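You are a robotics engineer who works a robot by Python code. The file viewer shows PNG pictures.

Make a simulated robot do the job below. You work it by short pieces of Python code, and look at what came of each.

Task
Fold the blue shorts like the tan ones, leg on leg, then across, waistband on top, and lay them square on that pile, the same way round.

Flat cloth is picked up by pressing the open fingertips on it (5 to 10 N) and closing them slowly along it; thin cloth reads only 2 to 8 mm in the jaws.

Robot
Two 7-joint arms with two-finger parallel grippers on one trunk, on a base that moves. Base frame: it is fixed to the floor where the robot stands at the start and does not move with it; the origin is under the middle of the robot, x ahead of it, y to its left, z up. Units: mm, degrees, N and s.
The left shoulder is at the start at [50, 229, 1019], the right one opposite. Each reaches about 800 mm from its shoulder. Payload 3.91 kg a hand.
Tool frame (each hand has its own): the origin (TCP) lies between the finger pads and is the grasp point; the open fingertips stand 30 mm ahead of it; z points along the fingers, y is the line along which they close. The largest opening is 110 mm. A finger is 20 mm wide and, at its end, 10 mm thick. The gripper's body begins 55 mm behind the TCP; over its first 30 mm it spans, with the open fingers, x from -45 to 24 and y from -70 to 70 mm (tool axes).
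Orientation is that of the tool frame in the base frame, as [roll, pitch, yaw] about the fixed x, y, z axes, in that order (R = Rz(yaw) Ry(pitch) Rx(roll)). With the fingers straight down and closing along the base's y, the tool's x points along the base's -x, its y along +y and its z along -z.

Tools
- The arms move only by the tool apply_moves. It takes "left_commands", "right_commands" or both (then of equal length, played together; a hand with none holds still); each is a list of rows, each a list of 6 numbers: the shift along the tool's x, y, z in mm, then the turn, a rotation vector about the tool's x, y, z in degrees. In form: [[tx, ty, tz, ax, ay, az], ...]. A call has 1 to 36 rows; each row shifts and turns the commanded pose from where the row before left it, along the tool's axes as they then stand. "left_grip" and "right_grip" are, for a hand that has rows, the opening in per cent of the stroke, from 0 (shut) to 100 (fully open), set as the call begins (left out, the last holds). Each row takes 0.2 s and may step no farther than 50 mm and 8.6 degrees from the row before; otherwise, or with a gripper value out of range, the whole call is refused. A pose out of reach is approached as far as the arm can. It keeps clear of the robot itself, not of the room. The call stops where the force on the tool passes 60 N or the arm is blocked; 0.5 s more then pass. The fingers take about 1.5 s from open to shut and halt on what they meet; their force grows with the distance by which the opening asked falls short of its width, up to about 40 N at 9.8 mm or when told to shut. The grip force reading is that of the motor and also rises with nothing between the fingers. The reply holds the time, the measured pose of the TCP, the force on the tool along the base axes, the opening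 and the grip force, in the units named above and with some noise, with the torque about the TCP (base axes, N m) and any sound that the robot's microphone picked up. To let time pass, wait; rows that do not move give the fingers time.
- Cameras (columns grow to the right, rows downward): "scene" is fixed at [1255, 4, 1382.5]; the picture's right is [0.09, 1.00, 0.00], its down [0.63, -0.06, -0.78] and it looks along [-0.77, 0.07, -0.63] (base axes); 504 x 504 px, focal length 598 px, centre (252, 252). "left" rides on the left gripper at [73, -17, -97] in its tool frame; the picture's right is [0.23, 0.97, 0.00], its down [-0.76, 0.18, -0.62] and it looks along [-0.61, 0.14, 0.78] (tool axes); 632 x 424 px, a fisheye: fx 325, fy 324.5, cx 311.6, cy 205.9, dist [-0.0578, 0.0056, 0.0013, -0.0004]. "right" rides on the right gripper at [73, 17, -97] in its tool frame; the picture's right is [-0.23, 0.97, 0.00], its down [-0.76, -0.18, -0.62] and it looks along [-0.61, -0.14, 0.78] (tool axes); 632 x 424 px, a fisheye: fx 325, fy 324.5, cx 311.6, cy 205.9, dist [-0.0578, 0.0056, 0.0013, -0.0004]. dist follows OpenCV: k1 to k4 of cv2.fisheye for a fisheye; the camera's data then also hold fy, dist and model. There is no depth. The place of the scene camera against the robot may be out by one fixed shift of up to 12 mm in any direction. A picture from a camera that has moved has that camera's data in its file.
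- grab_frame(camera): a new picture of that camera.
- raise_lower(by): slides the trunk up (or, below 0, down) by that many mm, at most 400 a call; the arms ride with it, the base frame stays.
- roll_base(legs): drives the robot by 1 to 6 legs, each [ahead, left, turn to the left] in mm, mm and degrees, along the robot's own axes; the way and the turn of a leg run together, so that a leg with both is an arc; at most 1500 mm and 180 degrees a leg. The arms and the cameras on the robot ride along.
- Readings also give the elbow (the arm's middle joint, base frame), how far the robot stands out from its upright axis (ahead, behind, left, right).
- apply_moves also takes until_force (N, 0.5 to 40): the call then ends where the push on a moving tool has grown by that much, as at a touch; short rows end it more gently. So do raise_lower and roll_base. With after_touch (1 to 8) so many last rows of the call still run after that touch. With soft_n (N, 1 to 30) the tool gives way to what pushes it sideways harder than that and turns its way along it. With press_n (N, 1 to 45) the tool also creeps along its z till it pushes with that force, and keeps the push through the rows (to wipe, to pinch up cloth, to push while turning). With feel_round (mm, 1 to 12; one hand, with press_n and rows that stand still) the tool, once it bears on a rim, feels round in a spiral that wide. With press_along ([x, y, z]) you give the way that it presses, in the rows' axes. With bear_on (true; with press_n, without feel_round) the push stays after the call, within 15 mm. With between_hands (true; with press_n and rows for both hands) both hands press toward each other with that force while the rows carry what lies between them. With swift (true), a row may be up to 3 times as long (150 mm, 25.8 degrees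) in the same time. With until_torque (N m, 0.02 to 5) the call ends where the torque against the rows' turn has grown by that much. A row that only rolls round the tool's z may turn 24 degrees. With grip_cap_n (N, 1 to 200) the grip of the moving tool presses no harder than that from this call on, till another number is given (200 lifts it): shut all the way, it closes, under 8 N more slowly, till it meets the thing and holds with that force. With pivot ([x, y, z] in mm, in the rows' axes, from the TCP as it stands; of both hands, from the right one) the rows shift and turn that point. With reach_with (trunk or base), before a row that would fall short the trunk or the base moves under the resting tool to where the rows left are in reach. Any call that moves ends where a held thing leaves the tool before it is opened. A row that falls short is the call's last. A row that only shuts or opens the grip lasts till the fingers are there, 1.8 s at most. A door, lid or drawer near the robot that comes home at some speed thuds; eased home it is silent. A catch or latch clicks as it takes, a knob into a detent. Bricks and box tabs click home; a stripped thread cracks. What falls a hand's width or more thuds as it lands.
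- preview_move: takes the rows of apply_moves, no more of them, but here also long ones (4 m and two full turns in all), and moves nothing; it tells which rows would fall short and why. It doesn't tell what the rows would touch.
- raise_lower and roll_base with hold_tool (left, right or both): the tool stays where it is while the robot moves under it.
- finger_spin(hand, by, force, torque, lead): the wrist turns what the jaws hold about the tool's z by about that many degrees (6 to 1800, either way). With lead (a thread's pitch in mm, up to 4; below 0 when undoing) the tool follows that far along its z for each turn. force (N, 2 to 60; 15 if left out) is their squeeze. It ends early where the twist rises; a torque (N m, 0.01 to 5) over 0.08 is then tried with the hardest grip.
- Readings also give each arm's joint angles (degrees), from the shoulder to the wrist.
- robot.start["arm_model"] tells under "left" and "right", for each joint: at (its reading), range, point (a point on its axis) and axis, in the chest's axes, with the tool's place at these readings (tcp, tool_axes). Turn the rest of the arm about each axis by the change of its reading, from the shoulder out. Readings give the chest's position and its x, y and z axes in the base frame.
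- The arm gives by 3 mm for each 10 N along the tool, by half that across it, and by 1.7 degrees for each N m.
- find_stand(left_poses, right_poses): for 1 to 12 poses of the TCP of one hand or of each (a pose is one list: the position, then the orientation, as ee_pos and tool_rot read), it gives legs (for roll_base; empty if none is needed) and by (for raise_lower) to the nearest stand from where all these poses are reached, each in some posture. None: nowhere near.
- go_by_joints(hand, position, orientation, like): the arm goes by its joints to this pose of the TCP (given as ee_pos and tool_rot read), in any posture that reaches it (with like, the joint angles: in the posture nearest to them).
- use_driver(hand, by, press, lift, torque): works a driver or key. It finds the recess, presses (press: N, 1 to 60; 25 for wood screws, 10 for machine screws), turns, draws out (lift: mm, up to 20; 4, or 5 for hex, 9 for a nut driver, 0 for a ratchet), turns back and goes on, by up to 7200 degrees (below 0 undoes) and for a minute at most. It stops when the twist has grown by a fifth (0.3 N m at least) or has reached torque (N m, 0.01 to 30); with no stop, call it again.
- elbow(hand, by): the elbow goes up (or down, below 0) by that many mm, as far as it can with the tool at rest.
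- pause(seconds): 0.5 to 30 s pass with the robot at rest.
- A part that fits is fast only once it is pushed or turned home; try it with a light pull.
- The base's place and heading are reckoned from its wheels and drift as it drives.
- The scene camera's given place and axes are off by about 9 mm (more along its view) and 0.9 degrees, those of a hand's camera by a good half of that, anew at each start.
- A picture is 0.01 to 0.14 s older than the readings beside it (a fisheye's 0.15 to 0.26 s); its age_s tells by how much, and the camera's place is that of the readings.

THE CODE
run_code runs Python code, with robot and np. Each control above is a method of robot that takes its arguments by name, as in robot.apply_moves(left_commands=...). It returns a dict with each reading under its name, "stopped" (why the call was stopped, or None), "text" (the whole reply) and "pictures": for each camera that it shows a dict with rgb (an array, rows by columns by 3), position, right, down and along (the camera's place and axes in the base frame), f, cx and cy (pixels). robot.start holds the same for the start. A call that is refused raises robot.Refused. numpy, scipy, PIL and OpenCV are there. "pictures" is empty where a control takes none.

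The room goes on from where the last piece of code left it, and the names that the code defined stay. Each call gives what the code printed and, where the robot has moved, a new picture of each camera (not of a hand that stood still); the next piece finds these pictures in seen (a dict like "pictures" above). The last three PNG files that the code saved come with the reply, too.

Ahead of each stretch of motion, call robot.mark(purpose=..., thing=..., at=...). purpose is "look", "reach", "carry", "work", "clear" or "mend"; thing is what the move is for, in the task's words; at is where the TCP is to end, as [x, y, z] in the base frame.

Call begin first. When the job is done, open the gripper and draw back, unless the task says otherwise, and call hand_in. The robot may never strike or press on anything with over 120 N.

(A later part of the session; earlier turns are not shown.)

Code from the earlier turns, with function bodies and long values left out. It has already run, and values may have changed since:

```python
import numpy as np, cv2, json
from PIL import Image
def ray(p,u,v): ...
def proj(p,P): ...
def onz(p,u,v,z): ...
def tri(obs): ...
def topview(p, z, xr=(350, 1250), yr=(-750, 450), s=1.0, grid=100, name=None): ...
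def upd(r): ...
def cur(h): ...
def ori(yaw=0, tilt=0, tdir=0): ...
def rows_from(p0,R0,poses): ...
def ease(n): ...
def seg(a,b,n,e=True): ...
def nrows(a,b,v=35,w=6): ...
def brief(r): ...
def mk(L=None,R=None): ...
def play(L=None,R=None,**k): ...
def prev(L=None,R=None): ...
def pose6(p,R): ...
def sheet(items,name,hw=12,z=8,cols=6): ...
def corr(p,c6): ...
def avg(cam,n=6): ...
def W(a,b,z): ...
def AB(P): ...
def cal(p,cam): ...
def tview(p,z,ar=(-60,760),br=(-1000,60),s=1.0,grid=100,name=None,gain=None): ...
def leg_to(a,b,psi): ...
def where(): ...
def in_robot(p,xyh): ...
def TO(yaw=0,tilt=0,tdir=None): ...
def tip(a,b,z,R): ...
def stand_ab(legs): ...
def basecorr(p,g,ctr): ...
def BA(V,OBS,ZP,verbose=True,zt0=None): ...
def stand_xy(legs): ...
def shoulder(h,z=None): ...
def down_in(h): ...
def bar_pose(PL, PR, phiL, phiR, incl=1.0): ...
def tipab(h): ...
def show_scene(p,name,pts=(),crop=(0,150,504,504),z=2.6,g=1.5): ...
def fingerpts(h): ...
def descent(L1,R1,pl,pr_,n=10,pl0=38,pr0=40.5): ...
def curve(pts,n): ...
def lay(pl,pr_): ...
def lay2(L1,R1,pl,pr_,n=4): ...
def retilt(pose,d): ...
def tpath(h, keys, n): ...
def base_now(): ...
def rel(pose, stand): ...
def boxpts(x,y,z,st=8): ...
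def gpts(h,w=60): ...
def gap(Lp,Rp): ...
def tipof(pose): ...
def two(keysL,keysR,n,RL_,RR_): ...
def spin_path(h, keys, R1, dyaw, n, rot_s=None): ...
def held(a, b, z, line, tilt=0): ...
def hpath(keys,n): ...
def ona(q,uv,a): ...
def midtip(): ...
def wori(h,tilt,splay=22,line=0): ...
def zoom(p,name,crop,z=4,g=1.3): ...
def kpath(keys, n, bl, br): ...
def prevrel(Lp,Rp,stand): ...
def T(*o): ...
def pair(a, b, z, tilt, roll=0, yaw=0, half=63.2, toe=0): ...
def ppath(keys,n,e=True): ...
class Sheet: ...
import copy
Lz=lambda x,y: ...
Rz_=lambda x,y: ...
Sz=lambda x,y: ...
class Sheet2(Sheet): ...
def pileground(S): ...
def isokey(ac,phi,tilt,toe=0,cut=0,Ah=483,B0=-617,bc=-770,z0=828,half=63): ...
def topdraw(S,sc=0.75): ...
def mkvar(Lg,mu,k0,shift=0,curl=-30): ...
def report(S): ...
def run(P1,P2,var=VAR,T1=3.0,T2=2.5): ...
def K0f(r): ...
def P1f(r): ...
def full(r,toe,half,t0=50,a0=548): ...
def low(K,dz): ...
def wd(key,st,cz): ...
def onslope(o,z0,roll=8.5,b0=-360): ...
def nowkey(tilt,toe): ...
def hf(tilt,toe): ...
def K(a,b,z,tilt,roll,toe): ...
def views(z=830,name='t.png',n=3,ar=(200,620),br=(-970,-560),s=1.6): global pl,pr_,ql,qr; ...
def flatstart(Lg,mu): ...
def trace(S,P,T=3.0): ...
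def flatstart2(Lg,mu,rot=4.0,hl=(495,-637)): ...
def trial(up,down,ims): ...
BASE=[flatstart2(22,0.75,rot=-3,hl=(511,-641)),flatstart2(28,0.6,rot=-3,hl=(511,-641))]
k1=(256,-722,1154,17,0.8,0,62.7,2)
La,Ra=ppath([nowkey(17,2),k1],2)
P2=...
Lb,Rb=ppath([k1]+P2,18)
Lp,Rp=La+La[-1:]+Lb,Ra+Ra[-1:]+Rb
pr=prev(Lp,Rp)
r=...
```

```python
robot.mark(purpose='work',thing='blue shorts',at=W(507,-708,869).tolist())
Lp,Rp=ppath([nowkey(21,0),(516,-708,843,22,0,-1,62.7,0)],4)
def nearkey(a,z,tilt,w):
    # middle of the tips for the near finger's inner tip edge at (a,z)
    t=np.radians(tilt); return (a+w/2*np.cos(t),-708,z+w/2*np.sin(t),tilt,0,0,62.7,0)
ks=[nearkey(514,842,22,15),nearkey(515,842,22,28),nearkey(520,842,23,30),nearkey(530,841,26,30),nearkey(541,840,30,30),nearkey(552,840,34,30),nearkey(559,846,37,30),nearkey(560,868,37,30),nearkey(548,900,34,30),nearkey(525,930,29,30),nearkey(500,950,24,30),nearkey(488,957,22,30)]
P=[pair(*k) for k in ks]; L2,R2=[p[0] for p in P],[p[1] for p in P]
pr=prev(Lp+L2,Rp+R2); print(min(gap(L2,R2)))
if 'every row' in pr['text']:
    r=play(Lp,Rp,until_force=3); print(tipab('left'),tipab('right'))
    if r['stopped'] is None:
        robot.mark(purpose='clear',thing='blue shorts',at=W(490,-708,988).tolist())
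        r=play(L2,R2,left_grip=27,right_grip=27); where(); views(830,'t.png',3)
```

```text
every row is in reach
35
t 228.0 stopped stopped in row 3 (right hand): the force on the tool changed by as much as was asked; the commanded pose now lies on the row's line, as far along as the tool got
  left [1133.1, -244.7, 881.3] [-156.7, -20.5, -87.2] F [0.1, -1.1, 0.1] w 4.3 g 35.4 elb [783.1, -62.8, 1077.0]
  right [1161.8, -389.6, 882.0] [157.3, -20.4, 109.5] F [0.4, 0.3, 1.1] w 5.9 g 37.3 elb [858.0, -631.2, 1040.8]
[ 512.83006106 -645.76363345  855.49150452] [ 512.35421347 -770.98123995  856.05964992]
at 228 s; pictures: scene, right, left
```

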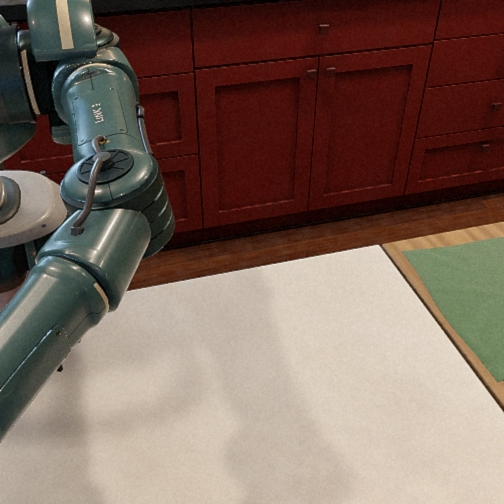

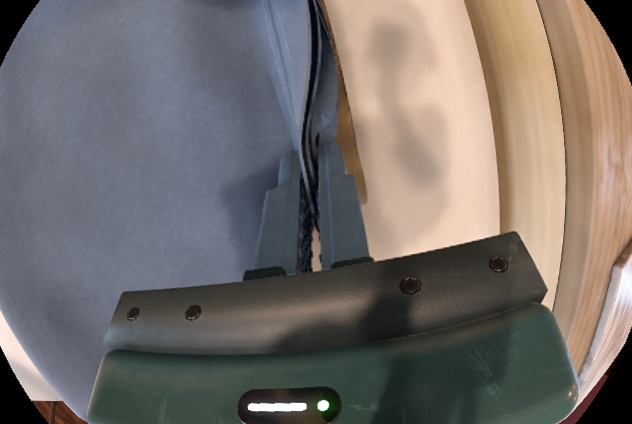

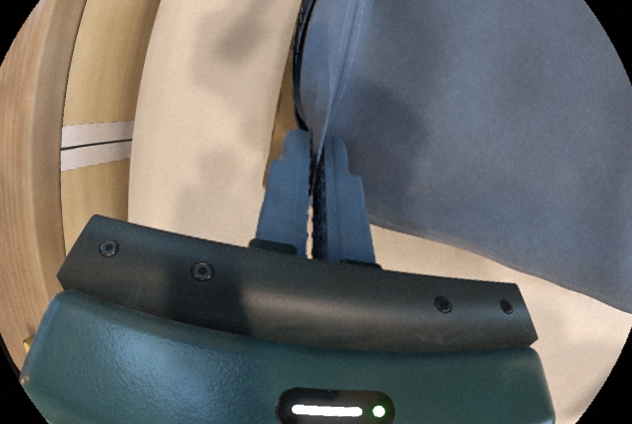

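```python
Lp,Rp=ppath([nowkey(21.7,0),(516,-708,845,22,0,-1,62.7,0)],4,e=False)
r=play(Lp+Lp[-1:]*2,Rp+Rp[-1:]*2,until_force=5); print(tipab('left'),tipab('right')); print(r.get('left_mean force'),r.get('right_mean force'))
pl=avg('left',3); pr_=avg('right',3)
zoom(pl,'l.png',(220,0,440,260),3.6,1.7); zoom(pr_,'r.png',(200,0,420,280),3.6,1.7)
```

```text
t 229.4 stopped stopped in row 4 (right hand): the force on the tool changed by as much as was asked; the commanded pose now lies on the row's line, as far along as the tool got
  left [1135.3, -243.8, 877.9] [-156.7, -20.5, -88.0] F [-0.7, -1.1, 1.6] w 4.3 g 35.9 elb [784.1, -67.1, 1073.0]
  right [1161.9, -389.0, 879.6] [156.2, -20.3, 109.4] F [-0.4, 0.0, 2.9] w 5.9 g 37.7 elb [858.0, -635.1, 1039.2]
[ 515.00502395 -645.45500715  852.09150452] [ 513.13076797 -770.47844608  853.85608356]
None None
at 229 s; pictures: scene, left, l.png, r.png
```

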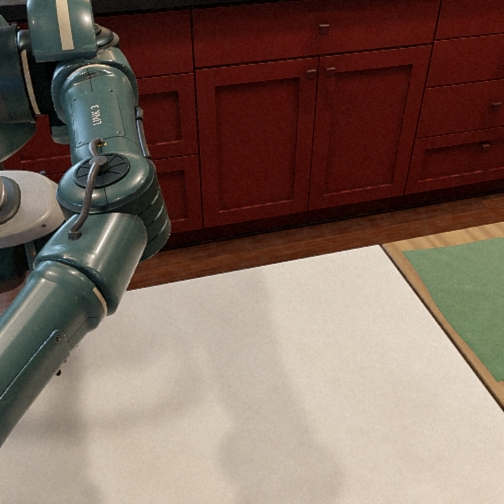

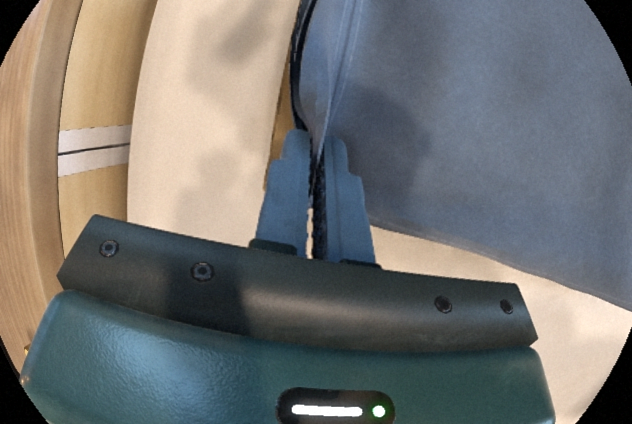

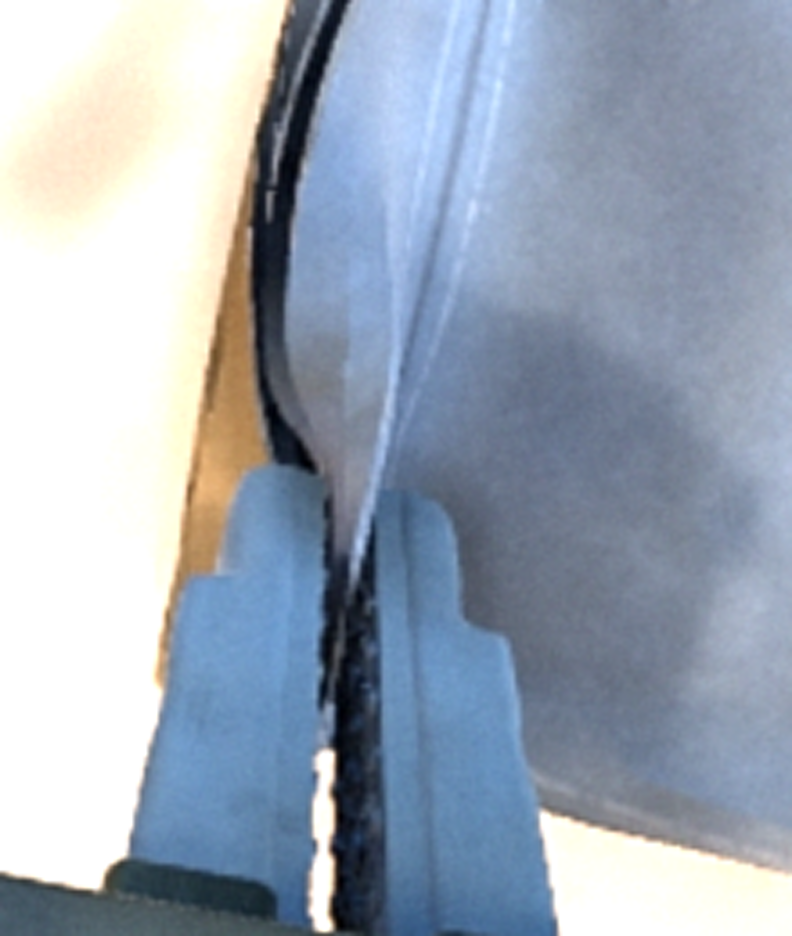

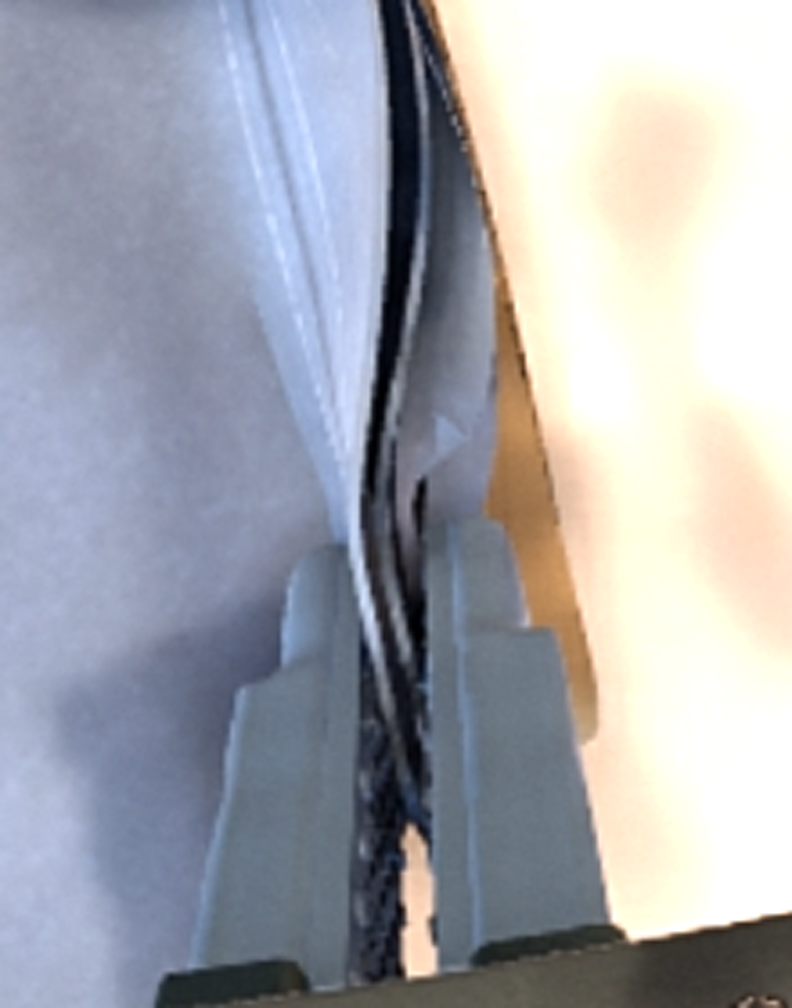

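```python
robot.mark(purpose='clear',thing='blue shorts',at=W(490,-708,995).tolist())
ks=[nearkey(512,854,22,15),nearkey(513,854,22,28),nearkey(518,853,23,30),nearkey(528,852,26,30),nearkey(539,850,30,30),nearkey(550,849,34,30),nearkey(558,854,37,30),nearkey(560,876,37,30),nearkey(548,908,34,30),nearkey(525,938,29,30),nearkey(500,958,24,30),nearkey(488,965,22,30)]
P=[pair(*k) for k in ks]; L2,R2=[p[0] for p in P],[p[1] for p in P]
pr=prev(L2,R2)
if 'every row' in pr['text']:
    r=play(L2,R2,left_grip=27,right_grip=27); where(); views(836,'t.png',3)
```

```text
every row is in reach
t 232.3 stopped None
  left [1122.2, -245.6, 995.3] [-156.2, -20.1, -87.9] F [0.4, -0.8, -0.6] w 29.4 g 0.1 elb [776.0, -52.8, 1136.0]
  right [1150.8, -391.5, 995.3] [156.7, -20.3, 109.3] F [0.3, -0.5, 0.8] w 29.8 g 0.1 elb [859.2, -642.0, 1095.0]
base a,b,psi [-170.5 -620.4] -1.7 chest z 1083.5 stands out [710.0, 300.0, 320.0, 410.0]
  left tip [ 502.1 -644.5  969.5] joints [100.1, 9.0, -95.5, 49.2, -77.0, 63.0, -53.4]
  right tip [ 501.5 -770.8  969.5] joints [91.2, 23.9, -75.4, 54.2, -88.0, 74.0, -66.5]
at 232 s; pictures: scene, right, left, t.png
```

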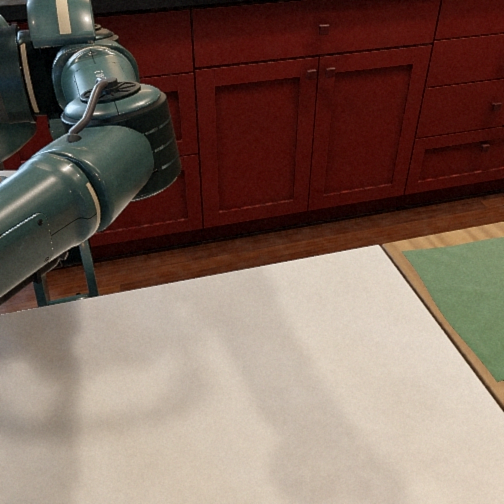

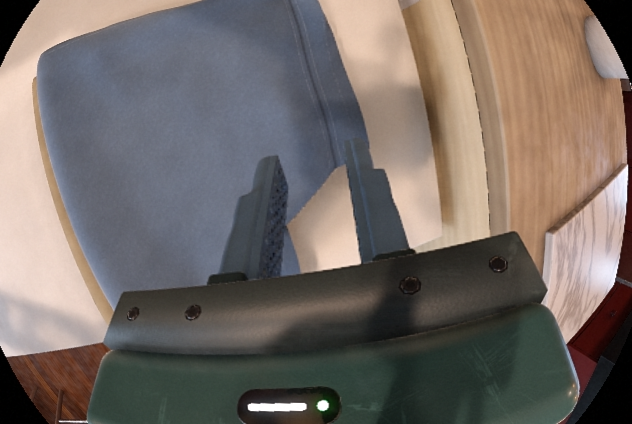

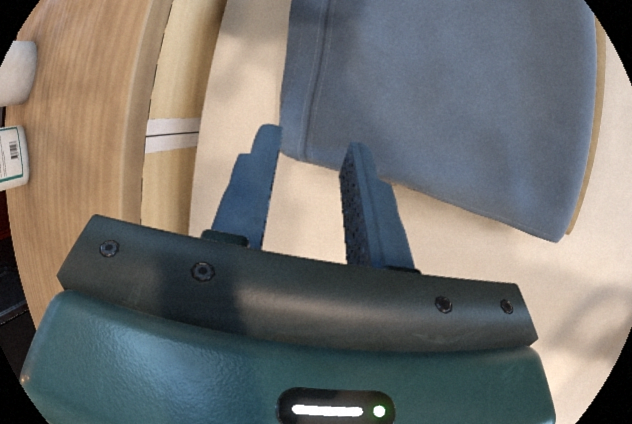

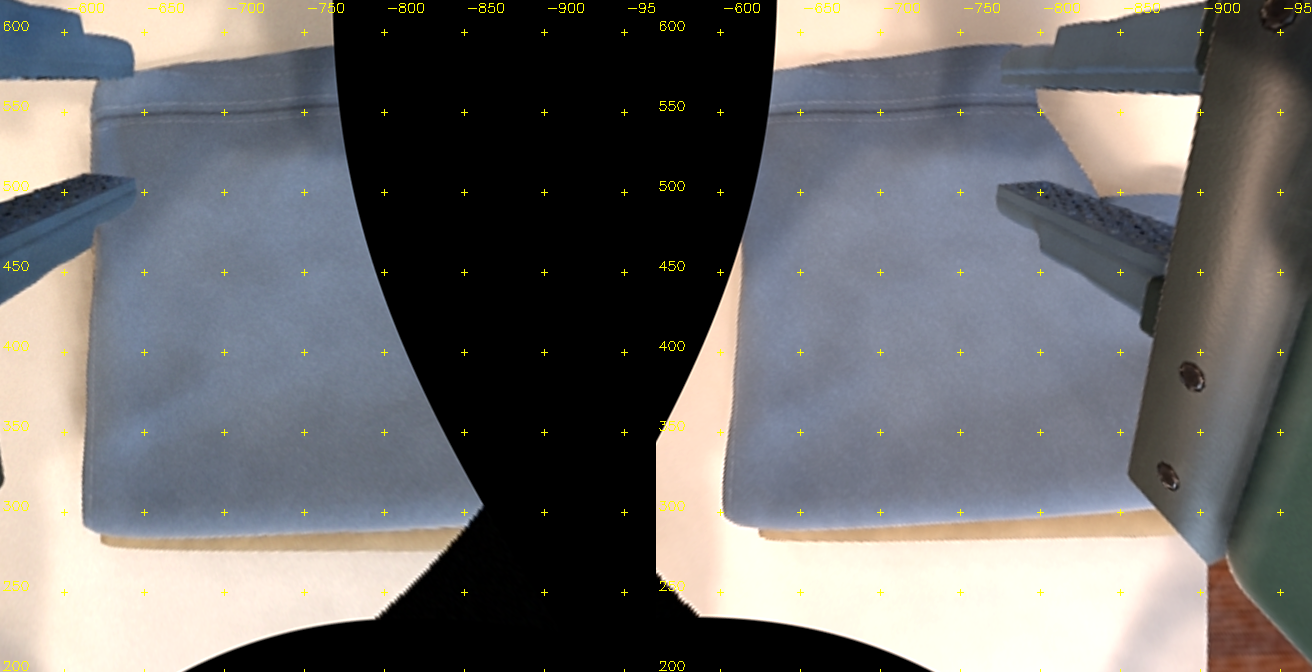

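```python
pl=avg('left',8); pr_=avg('right',8); ql=cal(pl,'l'); qr=cal(pr_,'r')
print(AB(ql['position']).round(),AB(qr['position']).round())
zoom(pl,'l.png',(250,0,630,270),3.2,1.5); zoom(pr_,'r.png',(10,0,400,340),3.1,1.5)
a=tview(ql,828,(480,630),(-780,-580),3.2,50,None,(20,1.7)); b=tview(qr,828,(480,630),(-840,-640),3.2,50,None,(20,1.7))
Image.fromarray(np.hstack([a,b])).save('t.png')
```

```text
[ 462. -661. 1110.] [ 459. -750. 1115.]
at 232 s; pictures: l.png, r.png, t.png
```

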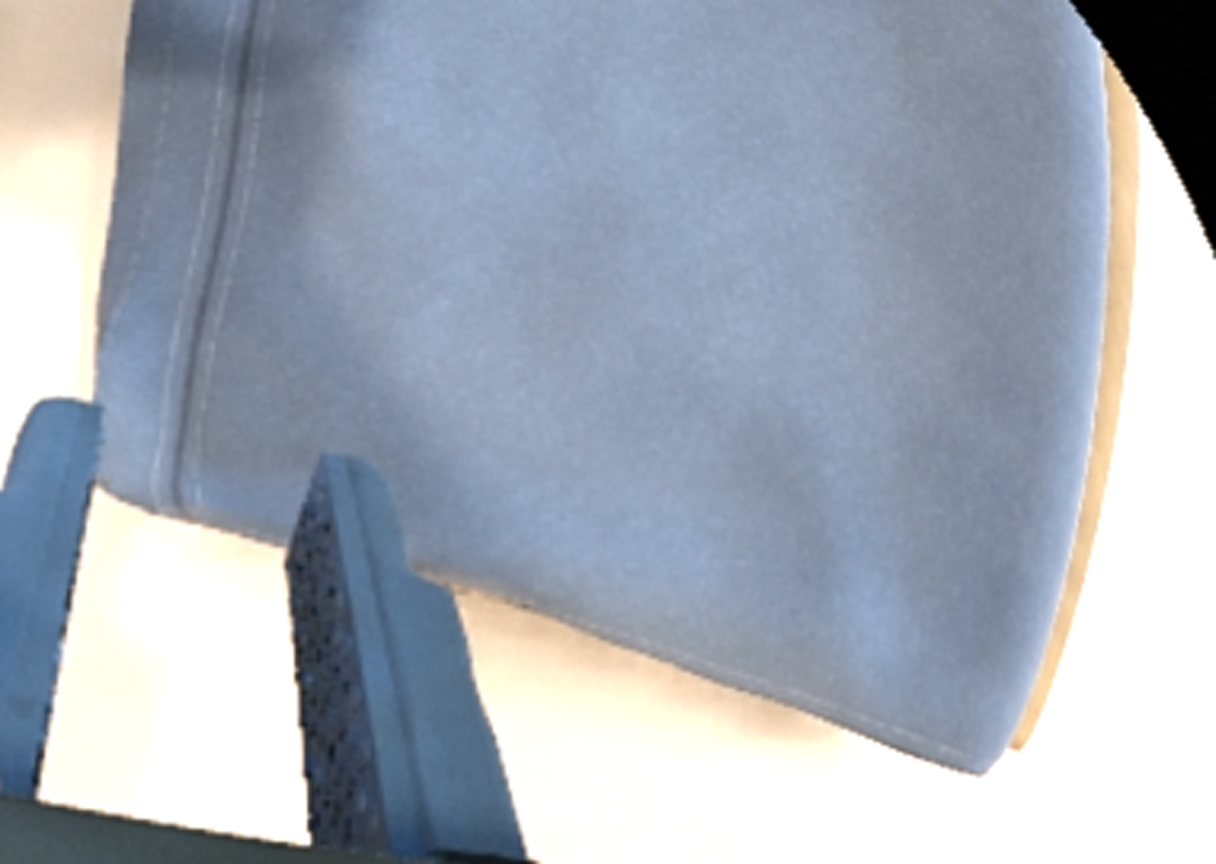

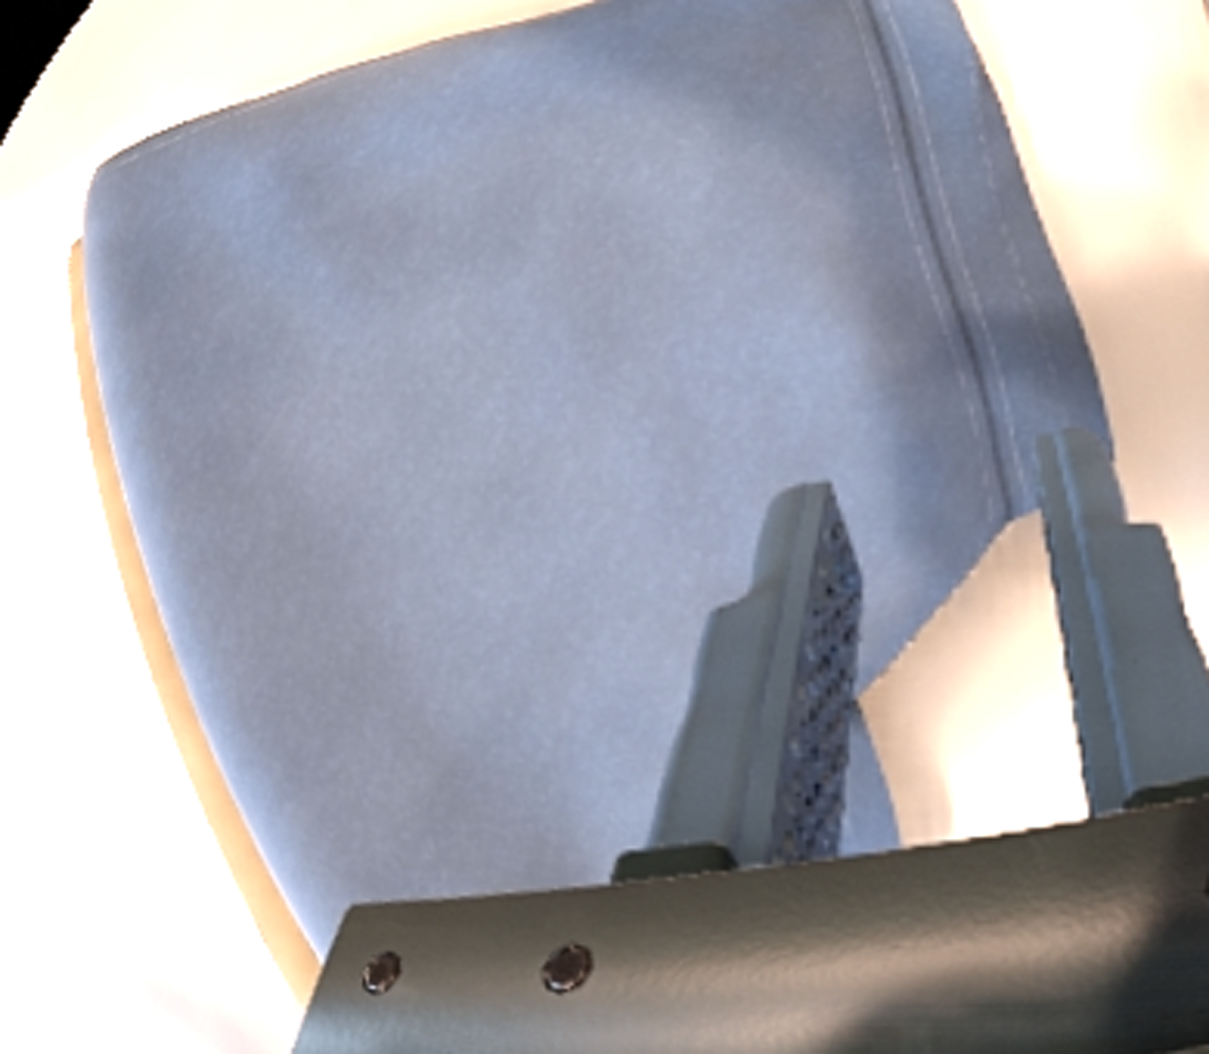

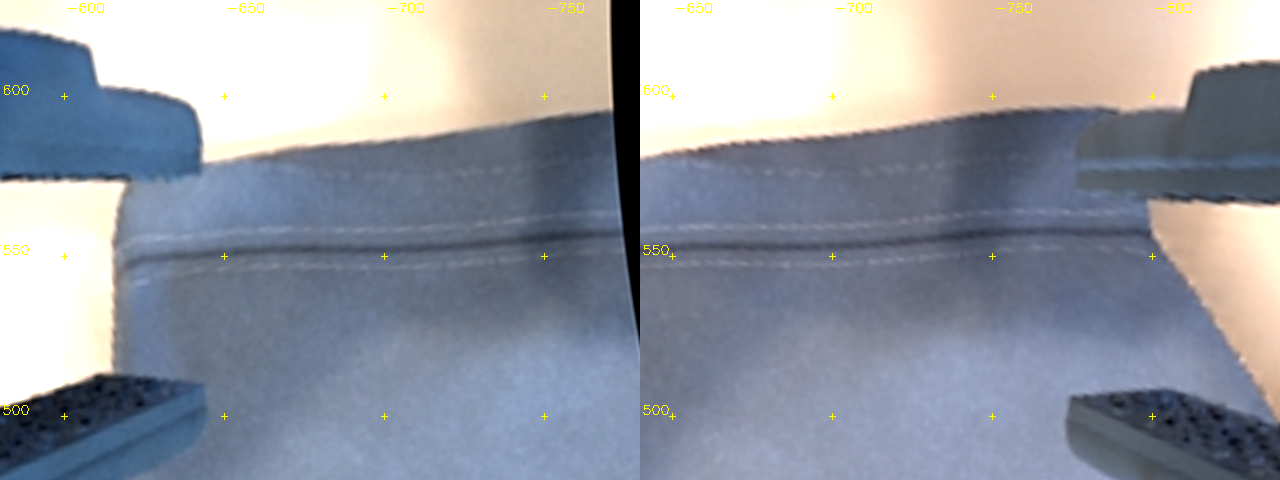

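```python
robot.mark(purpose='mend',thing='blue shorts',at=W(369,-754,868).tolist())
RL0=wori('left',0); RR0=wori('right',0)
Lp=tpath('left',[(410,-647,925),(360,-649,860,RL0)],9)
Rp=tpath('right',[(422,-828,925),(378,-859,860,RR0)],9)
pr=prev(Lp,Rp); print(min(gap(Lp,Rp)))
if 'every row' in pr['text']:
    r=play(Lp,Rp); where(); views(838,'t.png',4,(200,620),(-970,-560),1.6); V0=(pl,pr_)
    print([AB(p).round(1) for p in fingerpts('left')]); print([AB(p).round(1) for p in fingerpts('right')]); print(down_in('left'),down_in('right'))
```

```text
every row is in reach
44
t 234.7 stopped None
  left [993.5, -277.3, 887.8] [179.8, -21.9, -78.5] F [0.0, -0.6, -0.3] w 29.4 g 0.1 elb [763.0, -2.9, 1099.9]
  right [1058.3, -500.5, 887.7] [179.8, -22.1, 101.3] F [0.2, -0.4, 1.0] w 29.8 g 0.0 elb [822.0, -737.0, 1047.0]
base a,b,psi [-170.5 -620.4] -1.7 chest z 1084.9 stands out [620.0, 300.0, 380.0, 490.0]
  left tip [ 359.2 -650.3  860. ] joints [93.5, 18.6, -99.4, 75.7, -72.2, 64.5, -35.0]
  right tip [ 379.2 -859.4  859.9] joints [79.9, 42.6, -76.7, 71.7, -79.3, 83.9, -64.4]
[array([ 373.8, -641. ,  856.2]), array([ 383.8, -640.9,  856.2]), array([ 344.4, -641. ,  856.3]), array([ 334.4, -641. ,  856.3]), array([ 373.9, -659.5,  863.6]), array([ 383.9, -659.5,  863.6]), array([ 344.5, -659.6,  863.7]), array([ 334.5, -659.6,  863.8])]
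[array([ 364.3, -868.6,  856.1]), array([ 354.3, -868.6,  856.1]), array([ 394.1, -868.6,  856.2]), array([ 404.1, -868.7,  856.2]), array([ 364.3, -850.1,  863.6]), array([ 354.3, -850.1,  863.6]), array([ 394.1, -850.1,  863.7]), array([ 404.1, -850.1,  863.7])]
[-0.37298778 -0.00323875  0.9278306 ] [-0.37622426 -0.00323419  0.92652299]
at 235 s; pictures: scene, right, left, t.png
```

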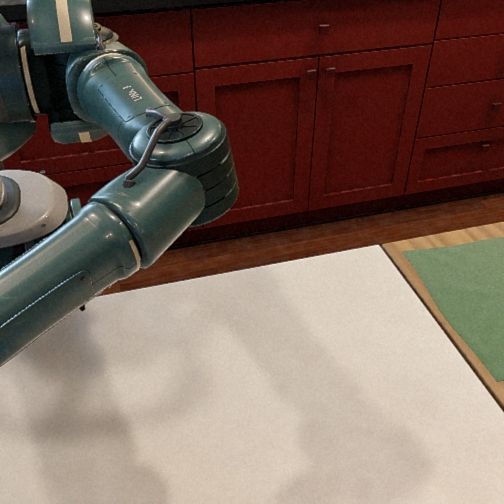

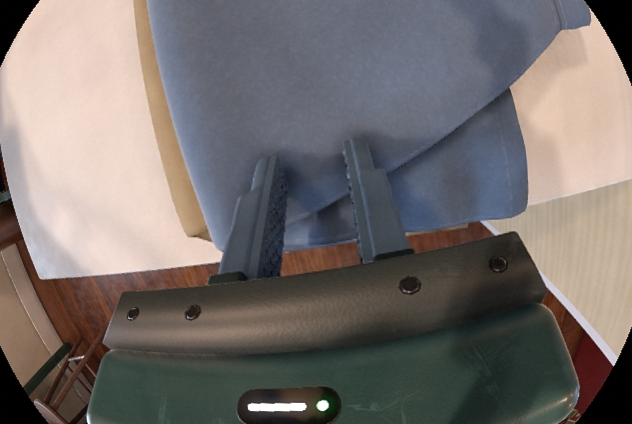

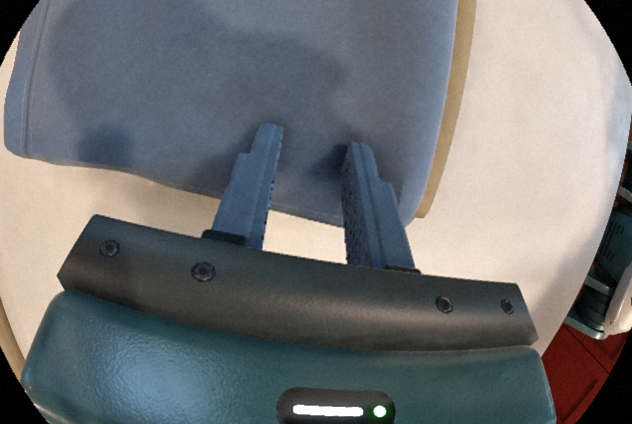

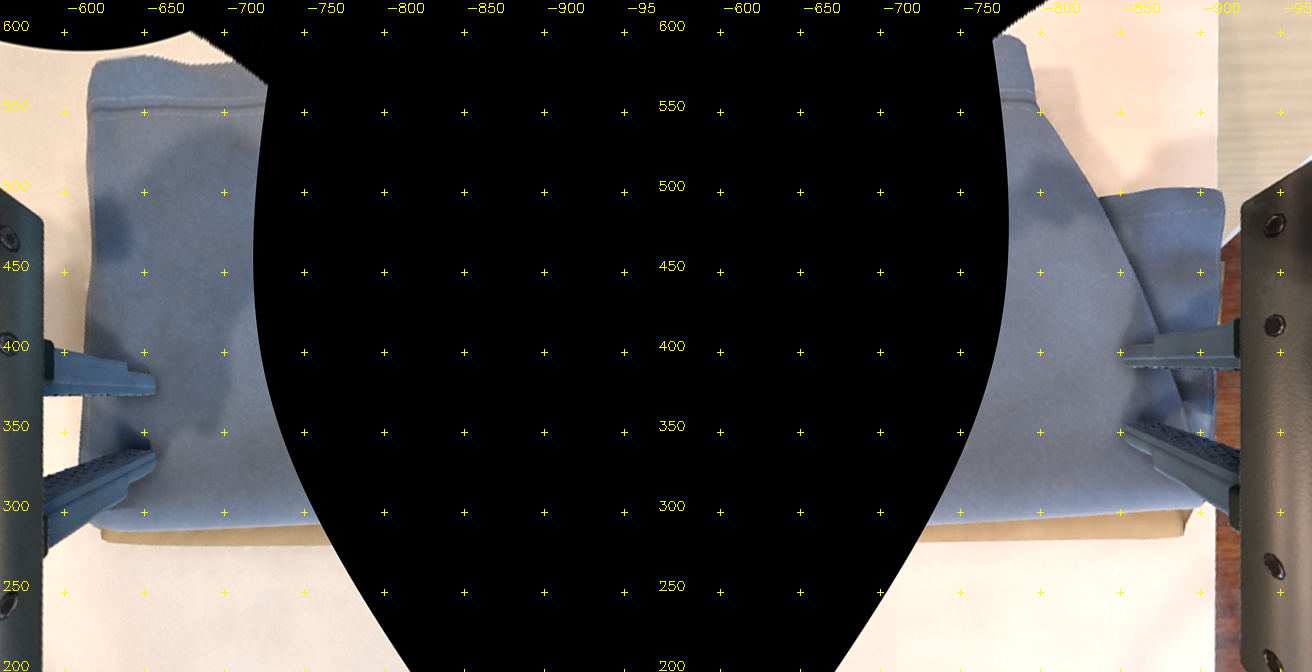

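```python
robot.mark(purpose='mend',thing='blue shorts',at=W(353,-754,868).tolist())
pa=[-0.3746,0,0.9272]
Lr=[[0]*6]*7+[[0,3.5,0,0,0,0]]*4+[[0]*6]
Rr=[[0]*6]*7+[[0,-4.5,0,0,0,0]]*4+[[0]*6]
r=upd(robot.apply_moves(left_commands=Lr,right_commands=Rr,press_n=2.5,press_along=pa)); brief(r); print(tipab('left'),tipab('right'))
views(838,'t.png',4,(200,620),(-970,-560),1.6)
```

```text
t 237.3 stopped None
  left [980.6, -279.2, 877.6] [-180.0, -21.9, -78.5] F [1.5, -0.3, 2.2] w 29.4 g 0.0 elb [759.9, 4.0, 1097.0]
  right [1040.1, -503.7, 881.6] [179.7, -22.1, 101.4] F [0.6, 0.1, 0.9] w 29.8 g 0.1 elb [812.0, -752.0, 1044.0]
[ 346.25549175 -649.60524632  849.76491238] [ 360.71047535 -858.9356373   853.80452209]
at 237 s; pictures: scene, right, left, t.png
```

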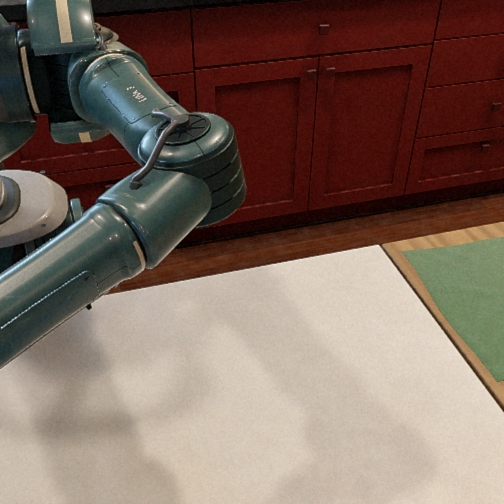

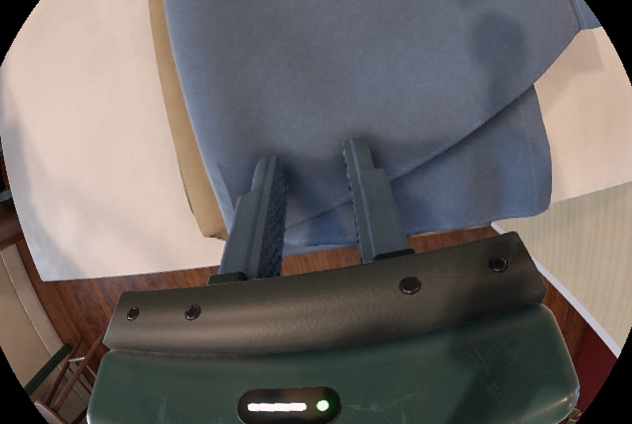

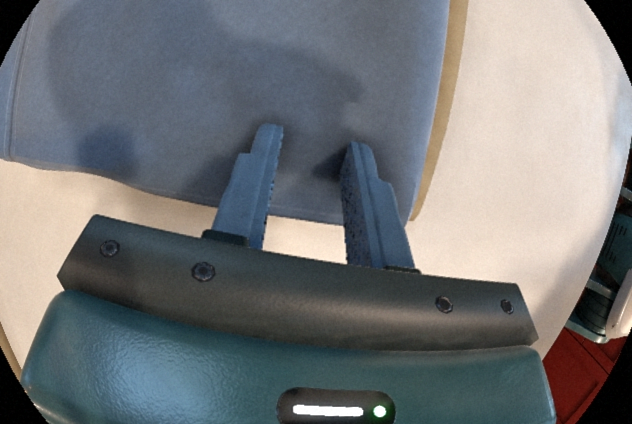

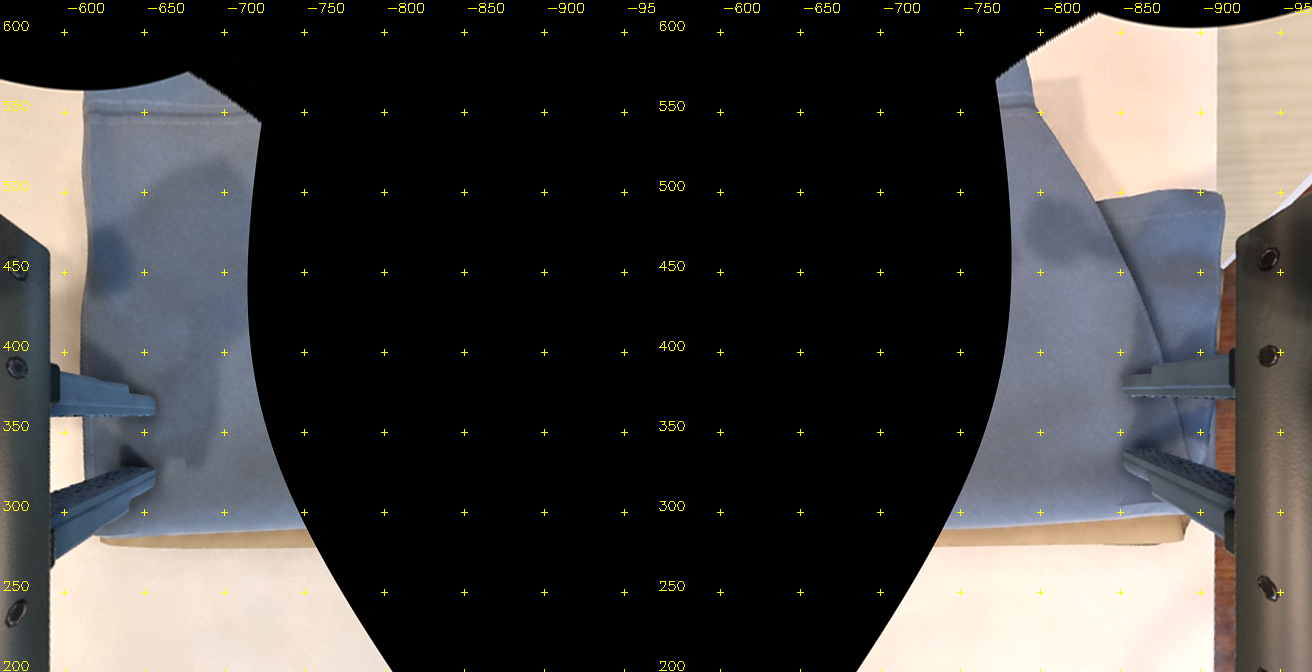

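```python
robot.mark(purpose='mend',thing='blue shorts',at=W(341,-754,872).tolist())
Lr=[[0]*6]*5+[[0,2.5,0,0,0,0]]*4+[[0]*6]
Rr=[[0]*6]*5+[[0,-3.0,0,0,0,0]]*4+[[0]*6]
V1=(pl,pr_)
r=upd(robot.apply_moves(left_commands=Lr,right_commands=Rr,press_n=4.5,press_along=pa)); brief(r); print(tipab('left'),tipab('right'))
views(845,'t.png',4,(200,620),(-970,-560),1.6)
a=tview(cal(V1[0],'l'),845,(200,620),(-970,-560),1.6,50,None,(0,1.15)); b=tview(cal(V1[1],'r'),845,(200,620),(-970,-560),1.6,50,None,(0,1.15)); Image.fromarray(np.hstack([a,b])).save('before.png')
```

```text
t 239.7 stopped None
  left [970.6, -281.4, 877.1] [-179.8, -22.1, -78.6] F [3.7, -0.1, 4.3] w 29.1 g 0.0 elb [756.8, 9.0, 1098.0]
  right [1029.3, -506.3, 875.6] [179.6, -22.1, 101.4] F [2.8, 0.6, 3.3] w 29.8 g 0.0 elb [805.0, -761.0, 1040.9]
[ 336.10362285 -649.90003099  849.30431042] [ 349.66273608 -859.369046    847.80481844]
at 240 s; pictures: scene, right, left, t.png, before.png
```

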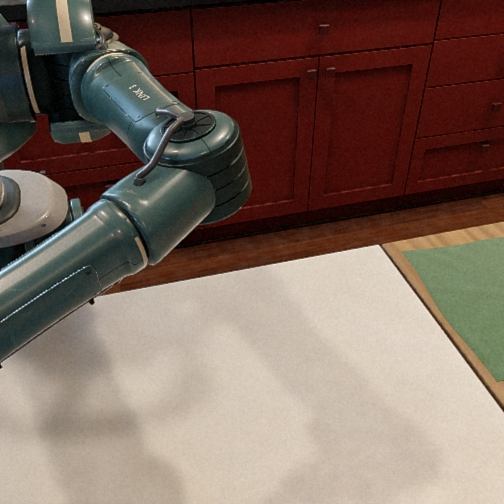

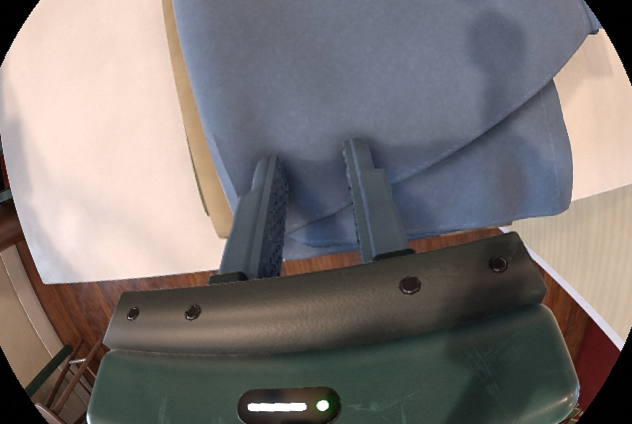

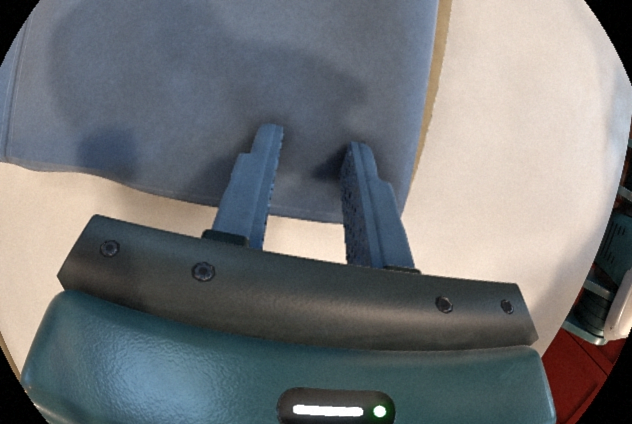

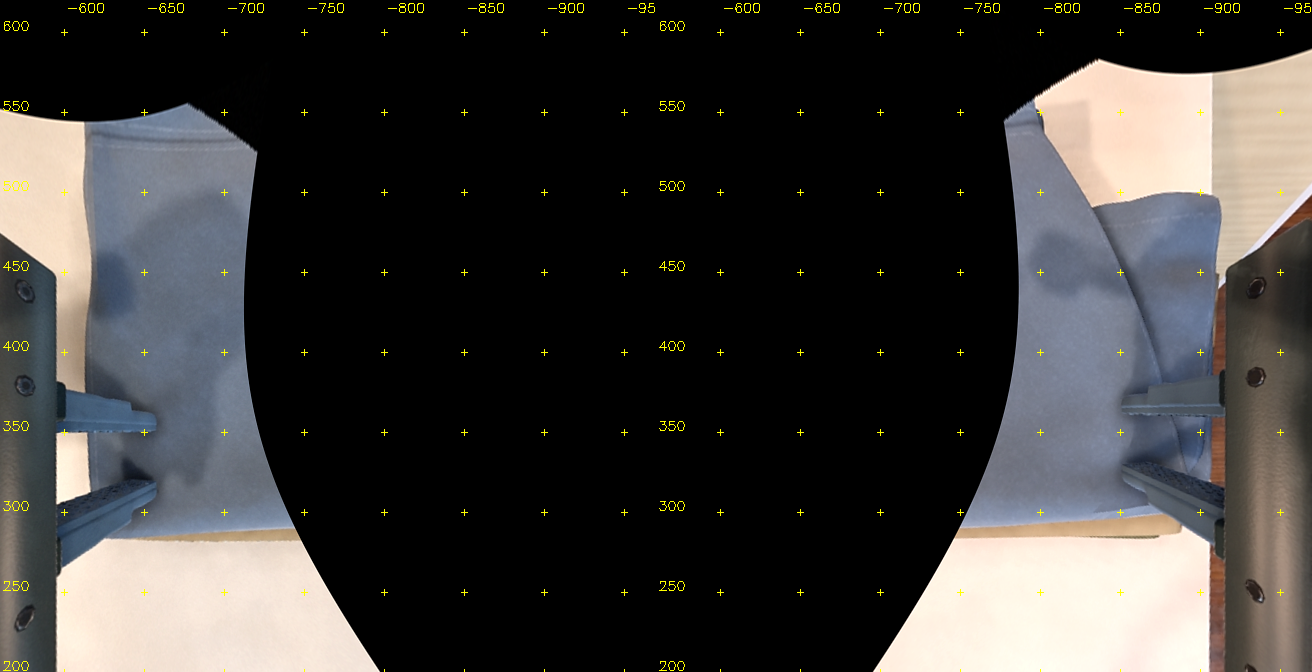

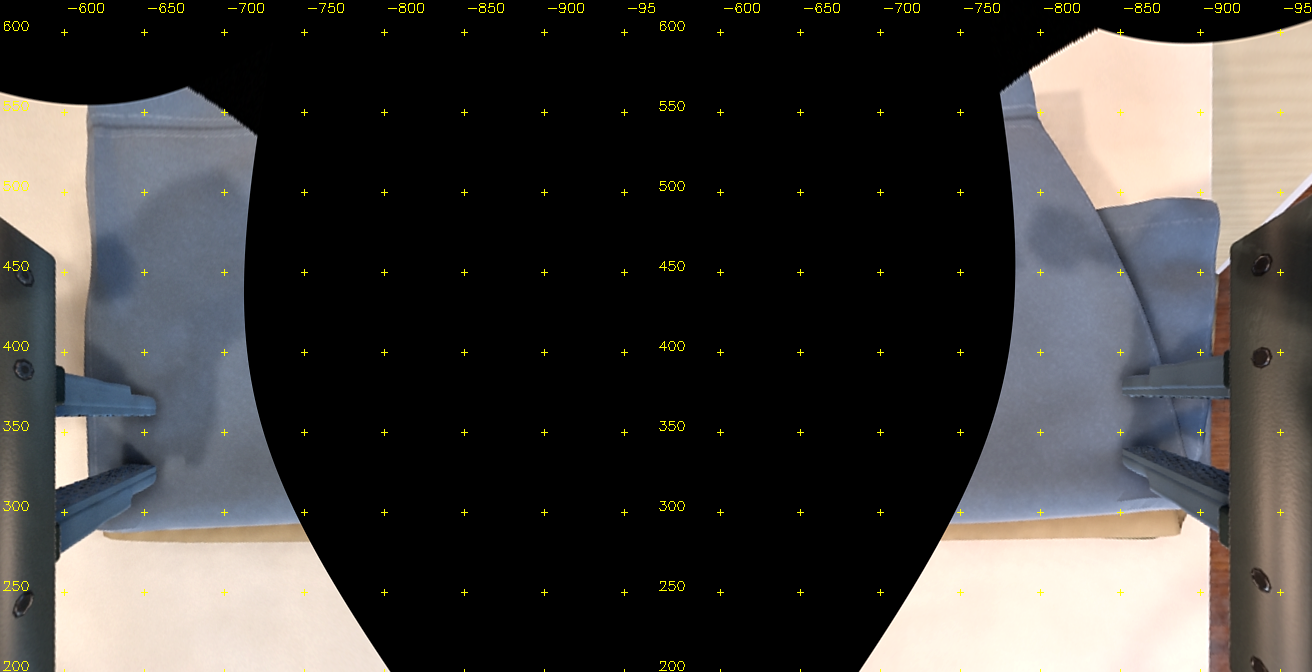

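```python
pr_=avg('right',10); pl=avg('left',6)
zoom(pr_,'r.png',(180,0,632,280),2.9,1.8); zoom(V1[1],'before.png',(180,0,632,280),2.9,1.8); zoom(pl,'l.png',(0,0,460,260),2.8,1.6)
```

```text
at 240 s; pictures: r.png, before.png, l.png
```

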